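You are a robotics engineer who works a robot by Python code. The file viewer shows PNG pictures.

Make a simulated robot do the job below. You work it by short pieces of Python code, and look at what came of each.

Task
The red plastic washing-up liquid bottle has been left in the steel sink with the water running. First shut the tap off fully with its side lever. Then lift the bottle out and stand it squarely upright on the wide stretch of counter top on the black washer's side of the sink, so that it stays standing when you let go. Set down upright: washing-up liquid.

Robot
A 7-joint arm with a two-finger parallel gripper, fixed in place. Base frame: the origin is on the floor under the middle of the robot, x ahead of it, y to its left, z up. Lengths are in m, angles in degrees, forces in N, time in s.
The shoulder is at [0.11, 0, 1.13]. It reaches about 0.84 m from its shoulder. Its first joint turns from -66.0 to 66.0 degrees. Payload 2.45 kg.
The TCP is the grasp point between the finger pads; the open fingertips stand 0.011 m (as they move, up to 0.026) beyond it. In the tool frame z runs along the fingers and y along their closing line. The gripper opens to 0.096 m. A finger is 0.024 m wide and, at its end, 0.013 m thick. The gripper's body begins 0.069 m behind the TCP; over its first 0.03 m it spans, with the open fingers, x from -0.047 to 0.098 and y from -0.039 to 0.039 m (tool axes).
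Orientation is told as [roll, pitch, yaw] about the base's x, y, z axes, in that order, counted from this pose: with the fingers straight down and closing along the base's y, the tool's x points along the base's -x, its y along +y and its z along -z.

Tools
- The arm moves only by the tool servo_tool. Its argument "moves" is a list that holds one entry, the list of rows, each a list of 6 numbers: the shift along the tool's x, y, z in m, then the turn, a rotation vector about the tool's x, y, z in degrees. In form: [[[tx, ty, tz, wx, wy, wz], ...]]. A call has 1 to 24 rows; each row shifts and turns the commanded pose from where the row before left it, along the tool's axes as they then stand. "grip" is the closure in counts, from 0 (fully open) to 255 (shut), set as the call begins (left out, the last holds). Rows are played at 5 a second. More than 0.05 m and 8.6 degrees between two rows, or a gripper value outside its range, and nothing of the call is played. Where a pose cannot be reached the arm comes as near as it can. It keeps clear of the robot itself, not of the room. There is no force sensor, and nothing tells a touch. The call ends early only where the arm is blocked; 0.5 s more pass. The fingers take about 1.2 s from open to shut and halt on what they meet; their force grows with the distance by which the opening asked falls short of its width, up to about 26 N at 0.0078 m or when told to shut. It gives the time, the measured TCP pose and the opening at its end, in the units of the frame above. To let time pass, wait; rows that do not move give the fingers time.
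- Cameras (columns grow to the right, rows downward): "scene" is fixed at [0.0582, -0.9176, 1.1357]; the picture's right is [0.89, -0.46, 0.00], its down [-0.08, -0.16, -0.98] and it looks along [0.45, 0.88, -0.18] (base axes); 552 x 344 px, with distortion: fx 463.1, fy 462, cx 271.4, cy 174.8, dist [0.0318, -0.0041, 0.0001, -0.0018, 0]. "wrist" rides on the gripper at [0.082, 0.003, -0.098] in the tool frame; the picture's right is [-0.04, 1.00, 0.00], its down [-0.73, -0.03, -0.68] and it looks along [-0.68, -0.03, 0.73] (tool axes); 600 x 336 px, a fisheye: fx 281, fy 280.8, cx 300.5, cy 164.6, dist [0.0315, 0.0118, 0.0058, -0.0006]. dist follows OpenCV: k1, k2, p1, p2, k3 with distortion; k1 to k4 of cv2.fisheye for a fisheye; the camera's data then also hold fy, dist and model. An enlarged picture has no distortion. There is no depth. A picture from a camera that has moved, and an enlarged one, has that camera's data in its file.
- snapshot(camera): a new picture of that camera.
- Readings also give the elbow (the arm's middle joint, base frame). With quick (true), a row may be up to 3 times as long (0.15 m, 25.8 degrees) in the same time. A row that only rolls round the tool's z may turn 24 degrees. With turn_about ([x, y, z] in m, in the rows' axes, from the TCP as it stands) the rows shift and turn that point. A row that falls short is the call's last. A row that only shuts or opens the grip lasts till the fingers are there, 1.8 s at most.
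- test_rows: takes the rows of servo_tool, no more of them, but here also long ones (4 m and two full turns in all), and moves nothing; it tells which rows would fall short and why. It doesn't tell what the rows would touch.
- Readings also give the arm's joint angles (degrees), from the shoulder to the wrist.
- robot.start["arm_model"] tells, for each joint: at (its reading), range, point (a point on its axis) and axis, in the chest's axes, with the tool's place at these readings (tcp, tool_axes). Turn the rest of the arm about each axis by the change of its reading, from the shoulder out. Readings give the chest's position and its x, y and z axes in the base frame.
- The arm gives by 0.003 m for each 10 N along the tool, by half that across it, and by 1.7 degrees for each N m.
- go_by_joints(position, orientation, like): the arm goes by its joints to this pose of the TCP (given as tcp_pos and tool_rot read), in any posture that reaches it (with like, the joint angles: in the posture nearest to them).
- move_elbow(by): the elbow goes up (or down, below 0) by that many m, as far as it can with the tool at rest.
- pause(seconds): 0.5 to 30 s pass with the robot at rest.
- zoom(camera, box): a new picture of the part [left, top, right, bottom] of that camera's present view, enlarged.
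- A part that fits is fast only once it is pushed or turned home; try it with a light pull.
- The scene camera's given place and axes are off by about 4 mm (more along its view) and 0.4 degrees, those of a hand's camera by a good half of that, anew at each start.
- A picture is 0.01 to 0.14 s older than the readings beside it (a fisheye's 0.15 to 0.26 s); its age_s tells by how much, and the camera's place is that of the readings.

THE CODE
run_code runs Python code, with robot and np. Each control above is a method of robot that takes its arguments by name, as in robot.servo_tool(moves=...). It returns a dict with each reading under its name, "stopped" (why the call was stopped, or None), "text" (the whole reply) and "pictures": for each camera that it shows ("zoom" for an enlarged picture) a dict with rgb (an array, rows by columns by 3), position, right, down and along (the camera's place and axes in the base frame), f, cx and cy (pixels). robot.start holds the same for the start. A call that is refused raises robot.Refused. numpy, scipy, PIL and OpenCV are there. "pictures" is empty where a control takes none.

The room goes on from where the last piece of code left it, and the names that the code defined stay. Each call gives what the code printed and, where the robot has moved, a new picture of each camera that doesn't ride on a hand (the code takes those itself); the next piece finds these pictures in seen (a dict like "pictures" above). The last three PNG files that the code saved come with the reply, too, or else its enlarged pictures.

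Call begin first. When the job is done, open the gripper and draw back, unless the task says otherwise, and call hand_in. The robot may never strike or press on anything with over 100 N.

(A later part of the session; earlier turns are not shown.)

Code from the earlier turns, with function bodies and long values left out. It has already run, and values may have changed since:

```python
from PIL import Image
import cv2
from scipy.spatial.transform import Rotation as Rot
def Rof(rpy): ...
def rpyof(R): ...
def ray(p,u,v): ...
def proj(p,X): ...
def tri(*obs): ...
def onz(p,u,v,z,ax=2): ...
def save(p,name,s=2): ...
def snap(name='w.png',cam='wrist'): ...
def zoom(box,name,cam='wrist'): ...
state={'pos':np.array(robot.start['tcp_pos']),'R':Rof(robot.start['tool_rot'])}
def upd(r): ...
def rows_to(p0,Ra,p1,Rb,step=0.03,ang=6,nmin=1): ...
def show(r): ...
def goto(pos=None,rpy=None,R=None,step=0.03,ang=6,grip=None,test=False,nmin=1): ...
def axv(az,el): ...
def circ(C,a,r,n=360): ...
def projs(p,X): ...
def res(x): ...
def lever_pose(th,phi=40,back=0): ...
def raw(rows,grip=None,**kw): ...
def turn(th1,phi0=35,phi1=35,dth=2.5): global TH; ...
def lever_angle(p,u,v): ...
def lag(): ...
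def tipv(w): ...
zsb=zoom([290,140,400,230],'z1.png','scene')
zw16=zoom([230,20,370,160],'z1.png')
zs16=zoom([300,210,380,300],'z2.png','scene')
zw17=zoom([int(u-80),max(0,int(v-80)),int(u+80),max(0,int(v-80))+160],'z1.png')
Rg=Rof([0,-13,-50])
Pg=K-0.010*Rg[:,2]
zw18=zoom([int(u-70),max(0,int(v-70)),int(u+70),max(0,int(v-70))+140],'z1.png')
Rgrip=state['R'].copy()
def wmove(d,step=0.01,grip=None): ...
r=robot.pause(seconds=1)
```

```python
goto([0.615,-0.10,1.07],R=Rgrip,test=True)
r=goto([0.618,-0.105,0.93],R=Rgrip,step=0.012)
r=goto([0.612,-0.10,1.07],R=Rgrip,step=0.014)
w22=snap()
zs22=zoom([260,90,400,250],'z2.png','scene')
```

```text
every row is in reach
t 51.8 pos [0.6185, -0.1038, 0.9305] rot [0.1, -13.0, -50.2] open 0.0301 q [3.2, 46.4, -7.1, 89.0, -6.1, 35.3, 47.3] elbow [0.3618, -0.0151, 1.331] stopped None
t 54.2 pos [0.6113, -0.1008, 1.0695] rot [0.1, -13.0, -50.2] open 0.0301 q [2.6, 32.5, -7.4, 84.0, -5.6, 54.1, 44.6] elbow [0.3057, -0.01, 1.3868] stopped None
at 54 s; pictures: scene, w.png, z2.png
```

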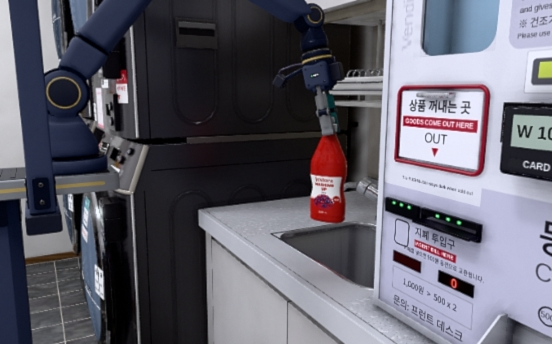

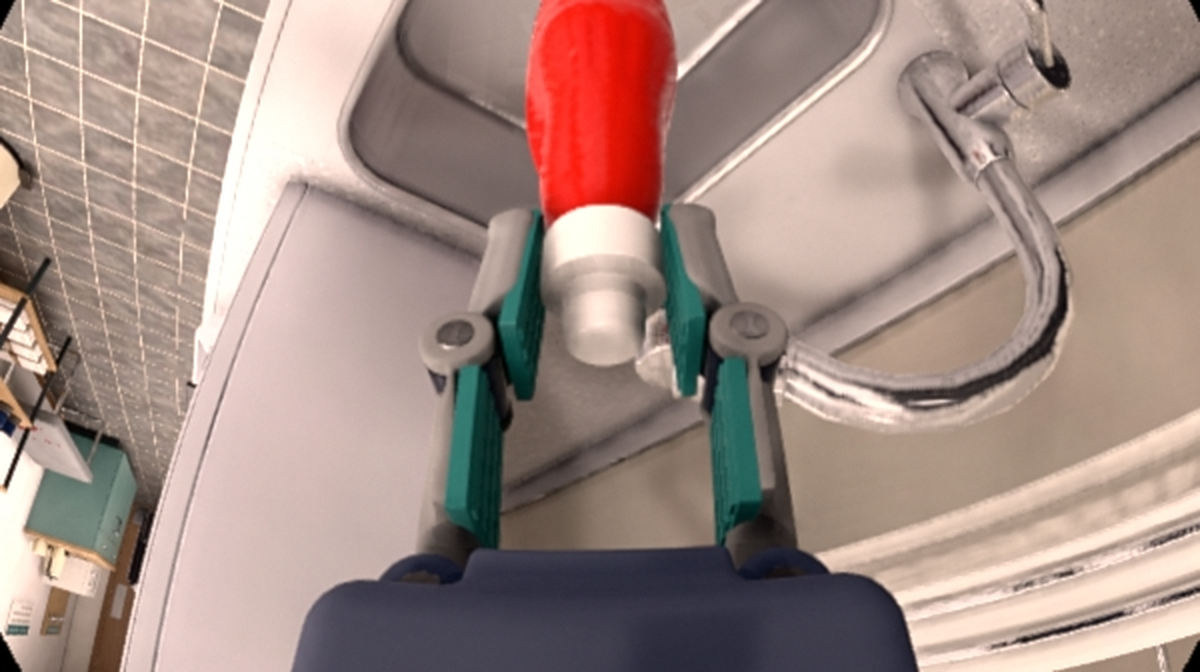

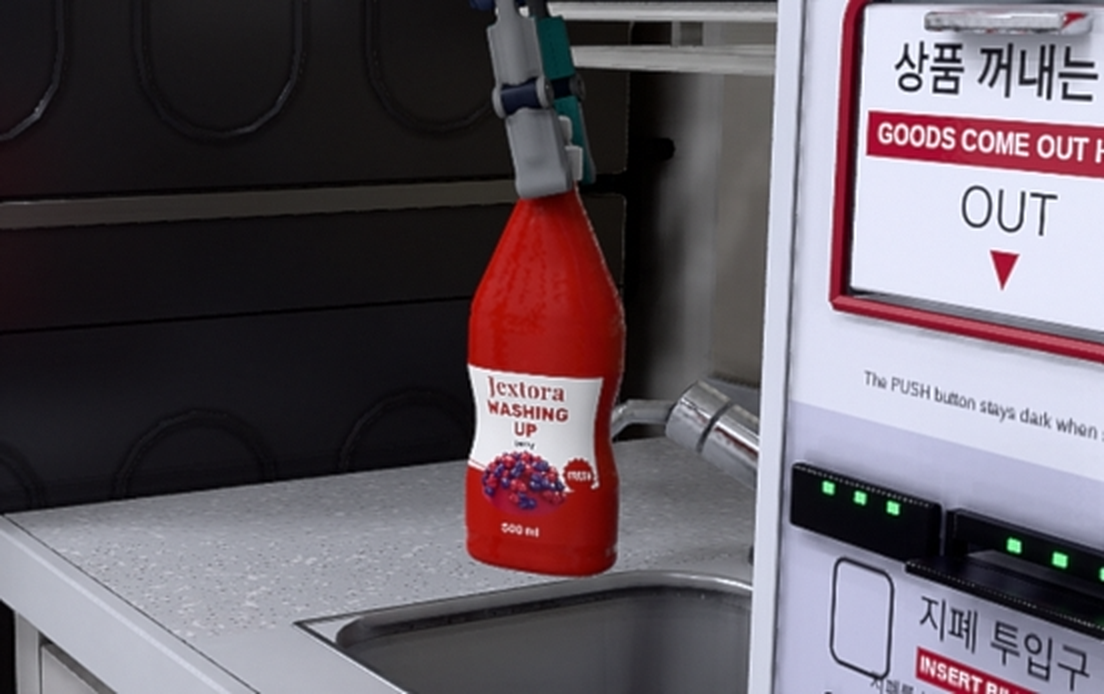

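```python
print(onz(zs22,541/2,561/2,0.6128,0),onz(zs22,541/2,561/2,-0.1025,1))
Rp=Rot.from_euler('z',25,degrees=True).as_matrix()@Rgrip
goto([0.61,0.16,1.065],R=Rp,test=True)
r=goto([0.61,0.16,1.065],R=Rp,step=0.014)
r=robot.pause(seconds=1);upd(r);show(r)
w23=snap()
zs23=zoom([220,90,350,230],'z2.png','scene')
```

```text
[ 0.6128 -0.1038  0.8597] [ 0.6137 -0.1025  0.8593]
every row is in reach
t 58.4 pos [0.6116, 0.1604, 1.0654] rot [0.8, -13.3, -25.3] open 0.0301 q [-21.6, 35.0, -0.1, 80.4, -11.2, 55.4, 52.4] elbow [0.3021, 0.0758, 1.3733] stopped None
t 59.4 pos [0.6119, 0.1603, 1.0659] rot [0.2, -13.2, -25.2] open 0.0301 q [-21.8, 35.2, -0.2, 79.8, -11.4, 56.2, 52.4] elbow [0.302, 0.0768, 1.3786] stopped None
at 59 s; pictures: scene, w.png, z2.png
```

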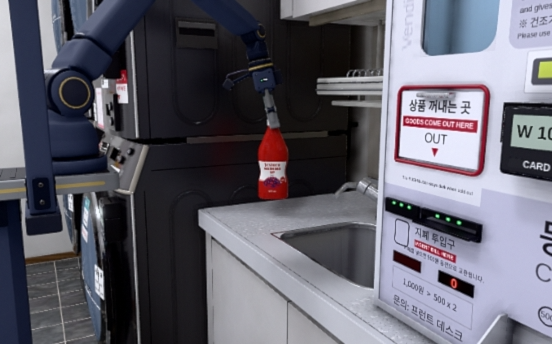

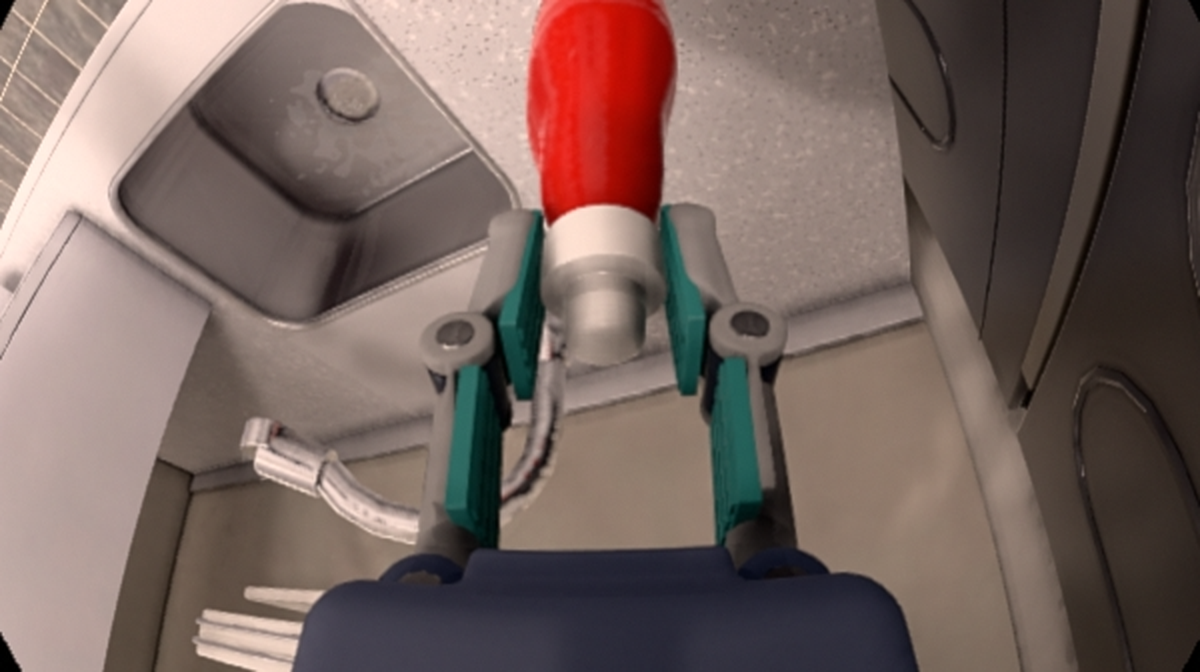

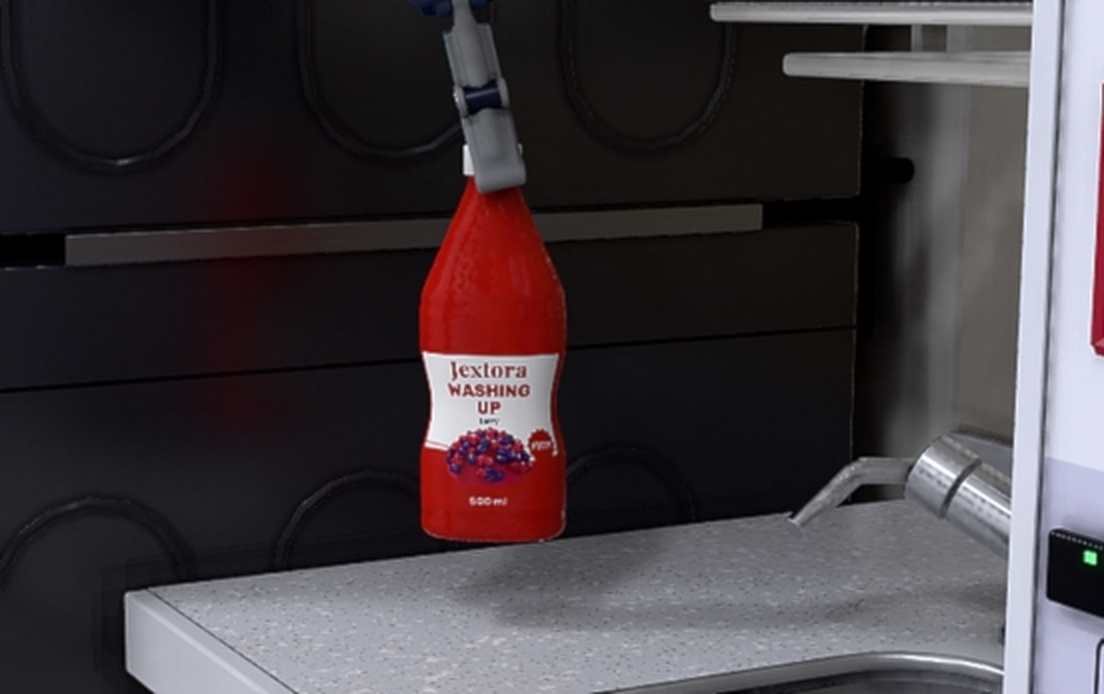

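```python
print(onz(zs23,493/2,532/2,0.159,1))
def bottom():
    z=robot.zoom(camera='scene',box=[245,175,300,230])['pictures']['zoom']
    g=z['rgb'].astype(int);m=(g[:,:,0]>1.8*g[:,:,1])&(g[:,:,0]>60)
    cols=np.where(m.sum(0)>20)[0];c=int(cols.mean())
    vb=np.mean([np.where(m[:,k])[0].max() for k in range(c-20,c+20)])
    return z,c,vb
wmove([0,0,-0.038],0.007)
z_,c,vb=bottom();print(c,vb,'px/mm',z_['f']/1.22/1000)
log=[(state['pos'][2],vb)]
for i in range(4):
    wmove([0,0,-0.003]);z_,c,vb=bottom();print(c,vb);log.append((state['pos'][2],vb))
    if i>0 and log[-1][1]-log[-3][1]<4: break
save(z_,'z1.png')
```

```text
[0.6151 0.159  0.8547]
t 60.9 pos [0.6108, 0.1607, 1.0279] rot [0.1, -13.2, -25.2] open 0.0301 q [-22.1, 38.1, -0.7, 82.6, -11.9, 50.6, 53.6] elbow [0.3143, 0.0833, 1.3684] stopped None
279 239.225 px/mm 2.387540983606558
t 61.4 pos [0.6115, 0.1596, 1.0244] rot [0.2, -13.2, -25.2] open 0.0301 q [-22.1, 38.4, -0.7, 82.7, -11.9, 50.1, 53.7] elbow [0.3157, 0.0828, 1.364] stopped None
280 244.85
t 61.9 pos [0.6126, 0.1608, 1.0216] rot [0.2, -13.2, -25.2] open 0.0301 q [-22.1, 38.6, -0.8, 82.9, -11.9, 49.8, 53.8] elbow [0.3196, 0.0836, 1.3647] stopped None
280 249.475
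t 62.6 pos [0.6111, 0.1611, 1.0191] rot [0.1, -13.2, -25.2] open 0.0301 q [-22.2, 38.8, -0.8, 83.2, -12.0, 49.4, 53.9] elbow [0.3196, 0.0836, 1.3647] stopped None
279 254.25
t 63.0 pos [0.6106, 0.1597, 1.0181] rot [0.5, -13.4, -25.1] open 0.0301 q [-22.0, 38.8, -0.8, 83.6, -11.9, 48.8, 53.8] elbow [0.3196, 0.0836, 1.3647] stopped None
280 256.675
at 63 s; pictures: scene, z1.png
```

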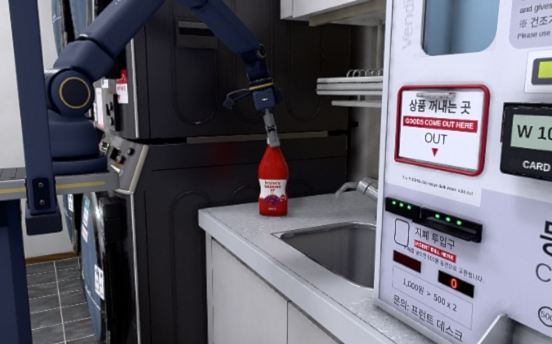

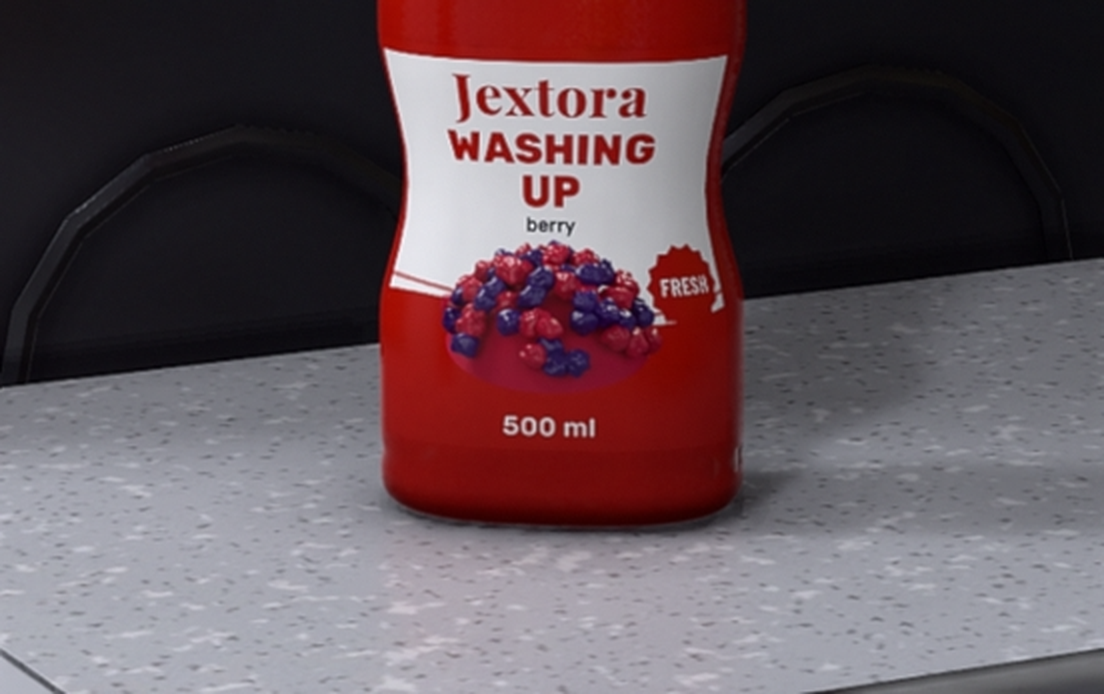

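```python
def shift(za,zb):
    A=cv2.cvtColor(za['rgb'],cv2.COLOR_RGB2GRAY).astype(np.float32);Bm=cv2.cvtColor(zb['rgb'],cv2.COLOR_RGB2GRAY).astype(np.float32)
    T=A[40:225,215:345];M=cv2.matchTemplate(Bm,T,cv2.TM_CCOEFF_NORMED);_,_,_,l=cv2.minMaxLoc(M)
    x,y=l;dy=0.5*(M[y-1,x]-M[y+1,x])/(M[y-1,x]-2*M[y,x]+M[y+1,x]);dx=0.5*(M[y,x-1]-M[y,x+1])/(M[y,x-1]-2*M[y,x]+M[y,x+1])
    return round(float(x+dx-215)/2.39,2),round(float(y+dy-40)/2.39,2)
zprev=z_
for i in range(2):
    wmove([0,0,-0.002]);z_,c,vb=bottom();s_=shift(zprev,z_);print('label moved mm',s_);zprev=z_
    if s_[1]<0.4: break
save(z_,'z1.png')
w24=snap()
```

```text
t 63.4 pos [0.6111, 0.16, 1.018] rot [0.3, -13.2, -25.2] open 0.0301 q [-22.1, 39.0, -0.8, 83.2, -11.8, 49.1, 53.8] elbow [0.3178, 0.0814, 1.3623] stopped None
label moved mm (0.1, -0.02)
at 63 s; pictures: scene, z1.png, w.png
```

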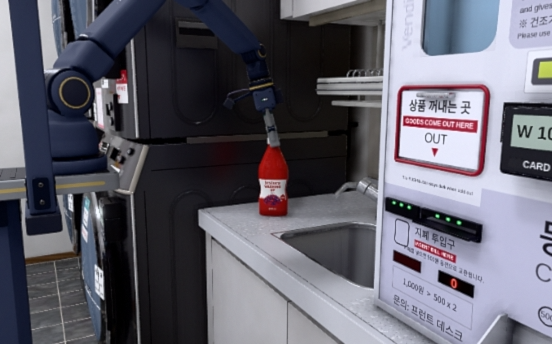

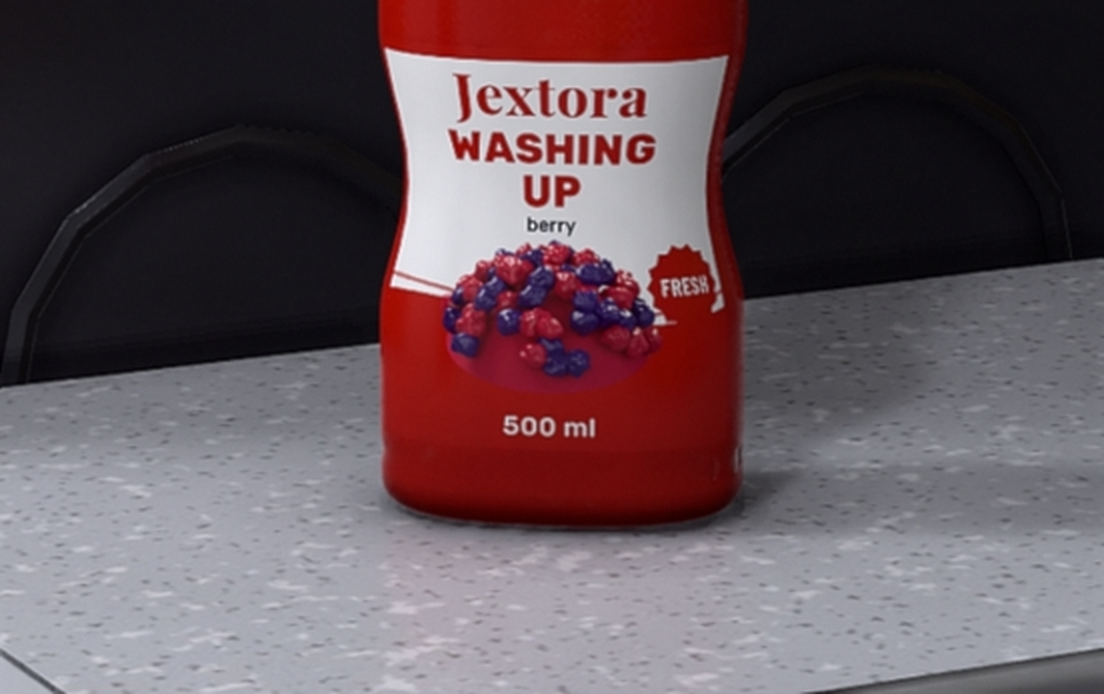

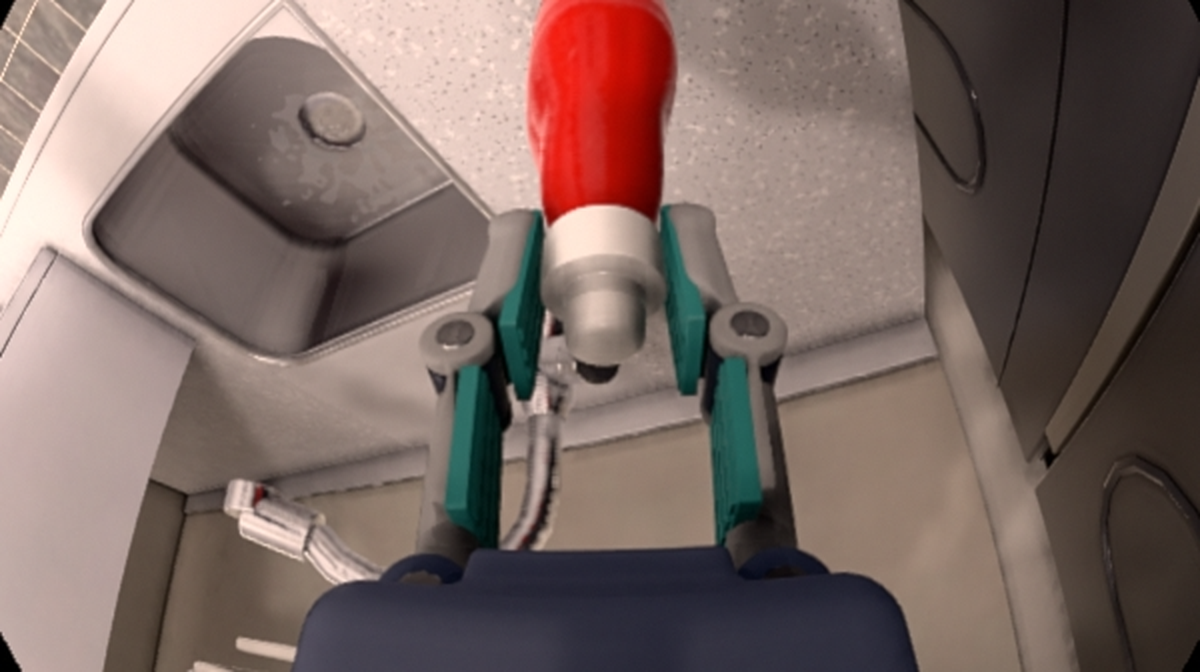

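```python
raw([[0,0,0,0,0,0]]*4,grip=155)
raw([[0,0,0,0,0,0]],grip=40)
z_,c,vb=bottom();print('label moved mm',shift(zprev,z_));zprev=z_
raw([[0,0,-0.013,0,0,0]]*6)
w25=snap('w0.png')
r=goto([0.47,0.08,1.11],[0,-5,-10],step=0.02,grip=0)
r=goto([0.46,-0.02,1.11],[0,0,0],step=0.02)
r=robot.pause(seconds=3);upd(r);show(r)
z_,c,vb=bottom();print('label moved mm',shift(zprev,z_))
w26=snap()
zs26=zoom([190,120,400,260],'z2.png','scene')
```

```text
t 65.0 pos [0.6113, 0.1593, 1.0146] rot [0.3, -13.3, -25.3] open 0.0378 q [-22.0, 39.2, -0.8, 83.7, -11.9, 48.4, 53.9] elbow [0.3181, 0.0837, 1.363] stopped None
t 66.4 pos [0.6113, 0.1593, 1.0146] rot [0.3, -13.3, -25.3] open 0.0813 q [-22.0, 39.2, -0.8, 83.7, -11.9, 48.4, 53.9] elbow [0.3181, 0.0837, 1.363] stopped None
label moved mm (0.07, -0.01)
t 68.0 pos [0.5952, 0.1668, 1.0913] rot [0.3, -13.3, -25.3] open 0.0813 q [-23.3, 31.4, -0.4, 81.3, -11.1, 58.6, 53.2] elbow [0.2875, 0.0767, 1.3903] stopped None
t 70.1 pos [0.4702, 0.0812, 1.1068] rot [0.1, -5.0, -10.3] open 0.0959 q [-11.4, 9.1, 2.7, 110.2, -2.8, 56.0, 25.8] elbow [0.185, 0.0189, 1.4469] stopped None
t 71.7 pos [0.4606, -0.0207, 1.1094] rot [-0.1, 0.1, 0.4] open 0.0959 q [0.9, 8.8, -2.7, 109.6, 0.5, 61.6, -4.1] elbow [0.1883, -0.0035, 1.4415] stopped None
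t 74.7 pos [0.4608, -0.0203, 1.1095] rot [-0.1, 0.1, 0.3] open 0.0959 q [0.8, 8.8, -2.7, 109.6, 0.3, 61.6, -3.8] elbow [0.1883, -0.0035, 1.4415] stopped None
label moved mm (-0.0, -0.0)
at 75 s; pictures: scene, w0.png, w.png, z2.png
```

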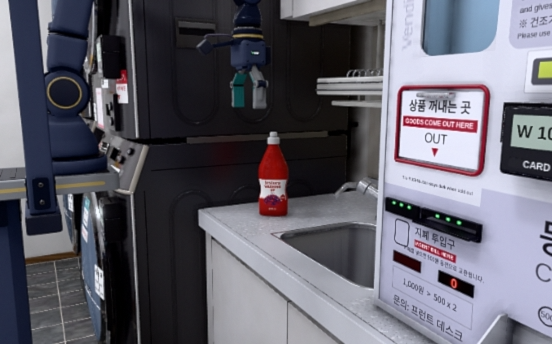

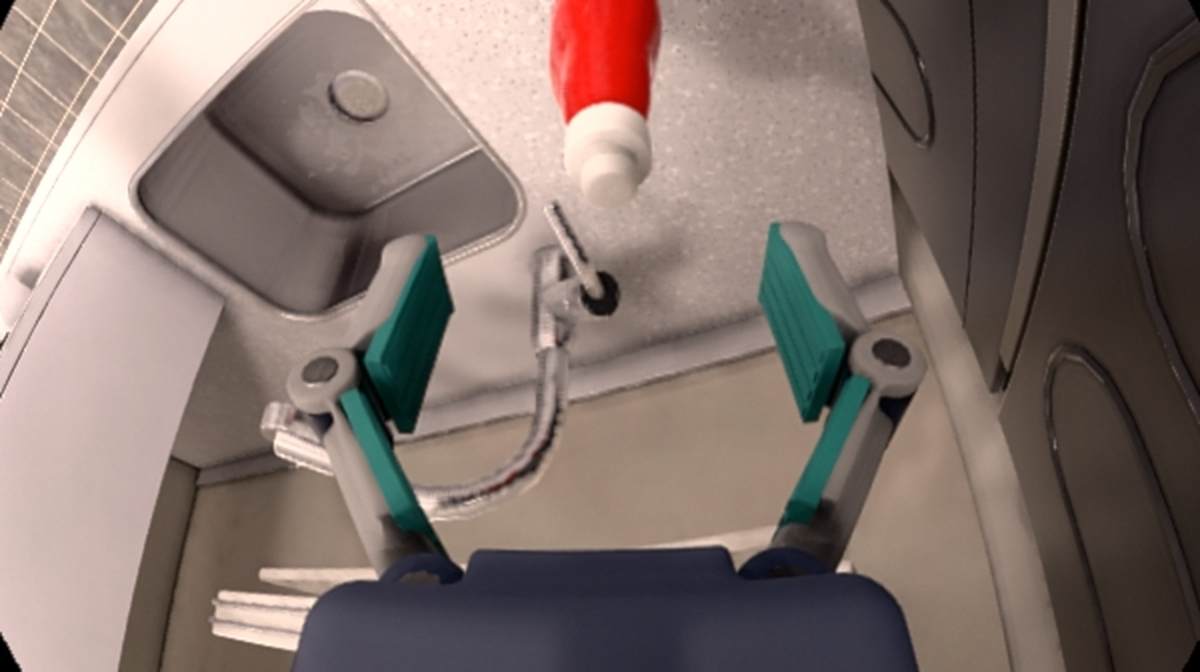

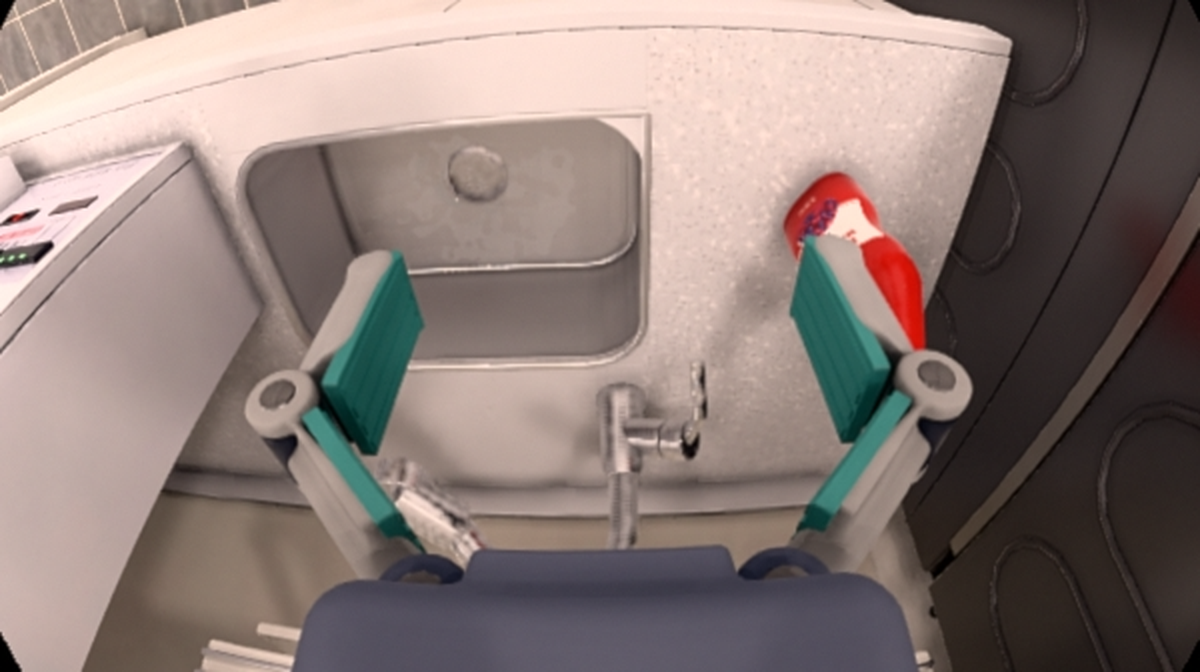

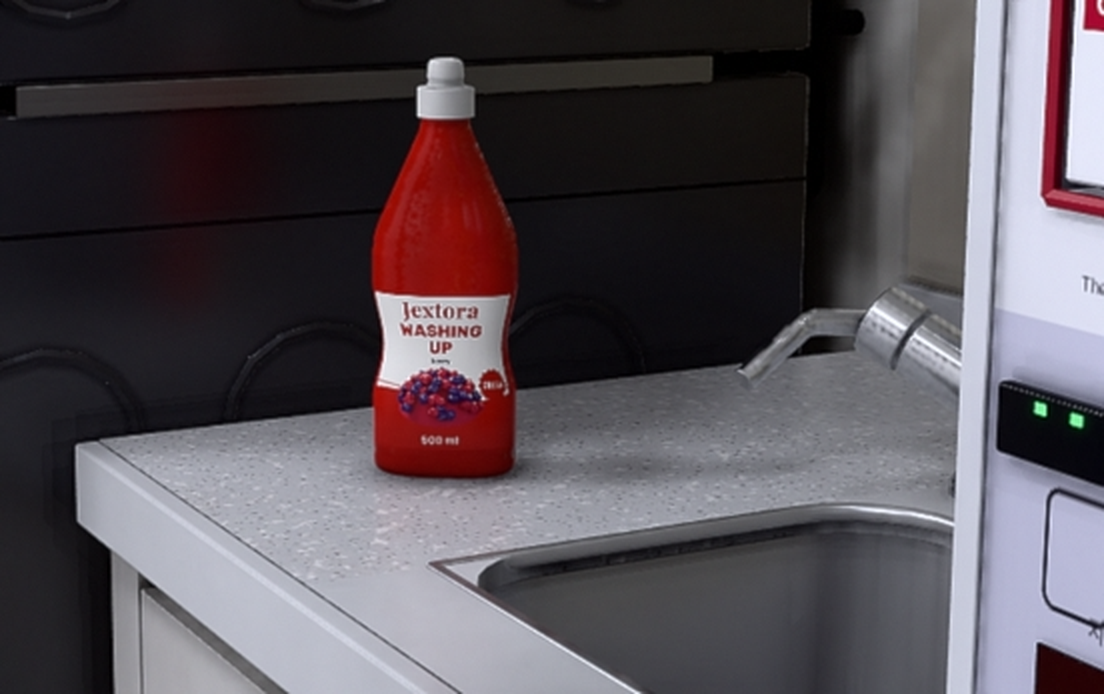

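```python
zf=robot.zoom(camera='scene',box=[290,140,400,230])['pictures']['zoom']
Image.fromarray(np.hstack([zsb['rgb'][140:250,210:380],zf['rgb'][140:250,210:380]])).resize((1360,440),Image.LANCZOS).save('c.png')
r=goto([0.46,-0.13,1.11],[0,0,0],step=0.02)
w27=snap()
u,v=proj(w27,[0.716,-0.175,0.92])
zw27=zoom([int(u-70),int(v-70),int(u+70),int(v+70)],'z1.png')
```

```text
t 76.3 pos [0.458, -0.1309, 1.1106] rot [0.1, 0.0, -0.2] open 0.0959 q [12.7, 12.5, -9.2, 105.0, 2.3, 62.8, -22.5] elbow [0.2034, -0.0253, 1.4402] stopped None
at 76 s; pictures: scene, c.png, w.png, z1.png
```

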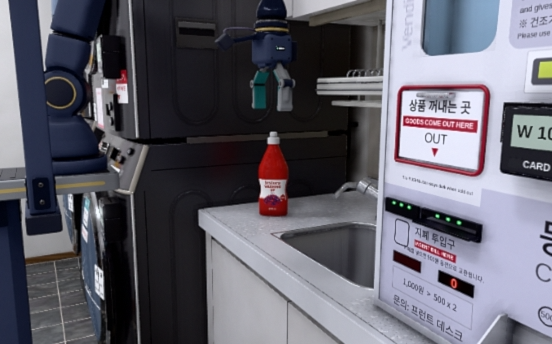

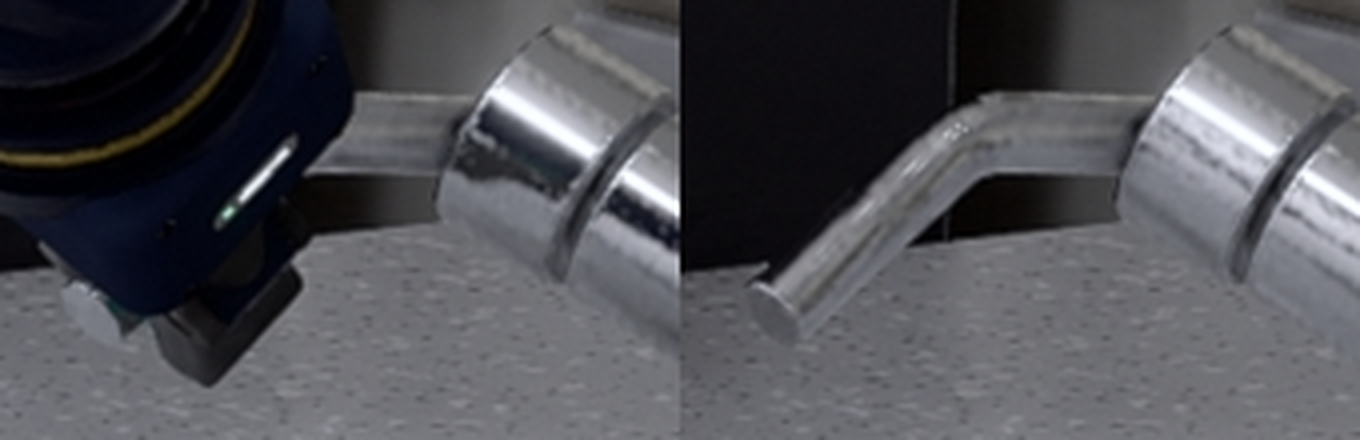

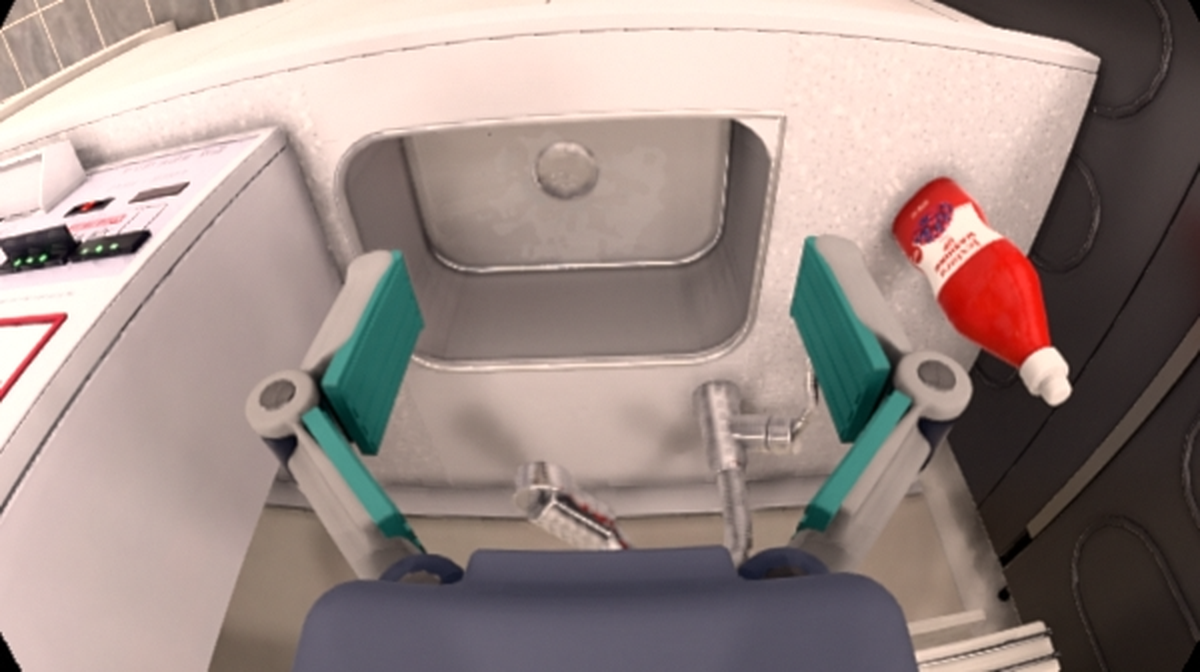

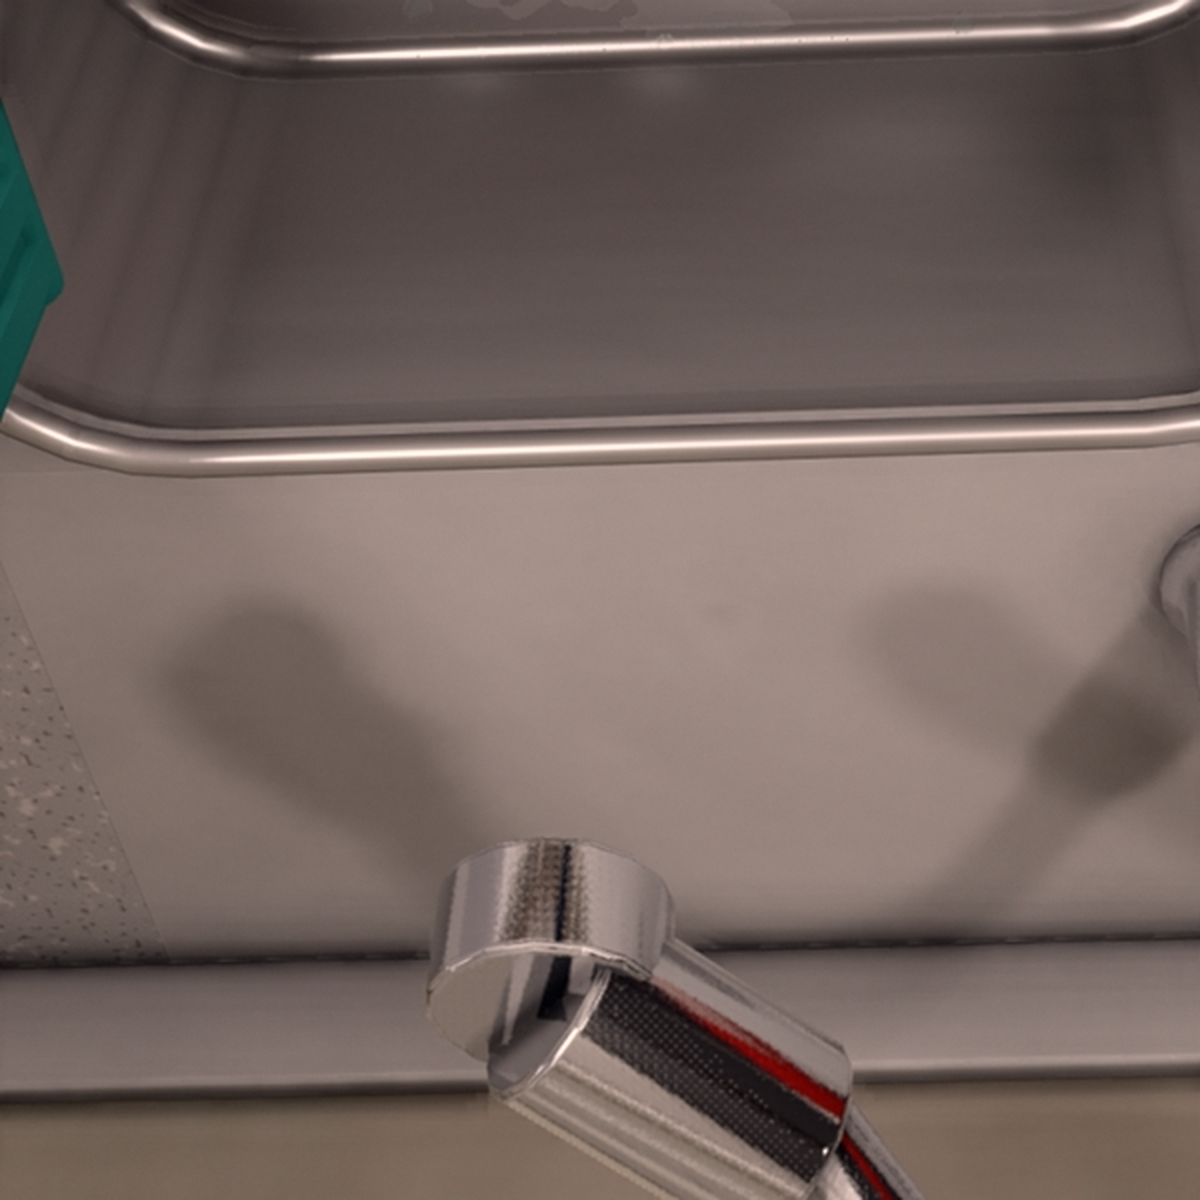

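Request:
hand_in()

```text
Handed in.
```

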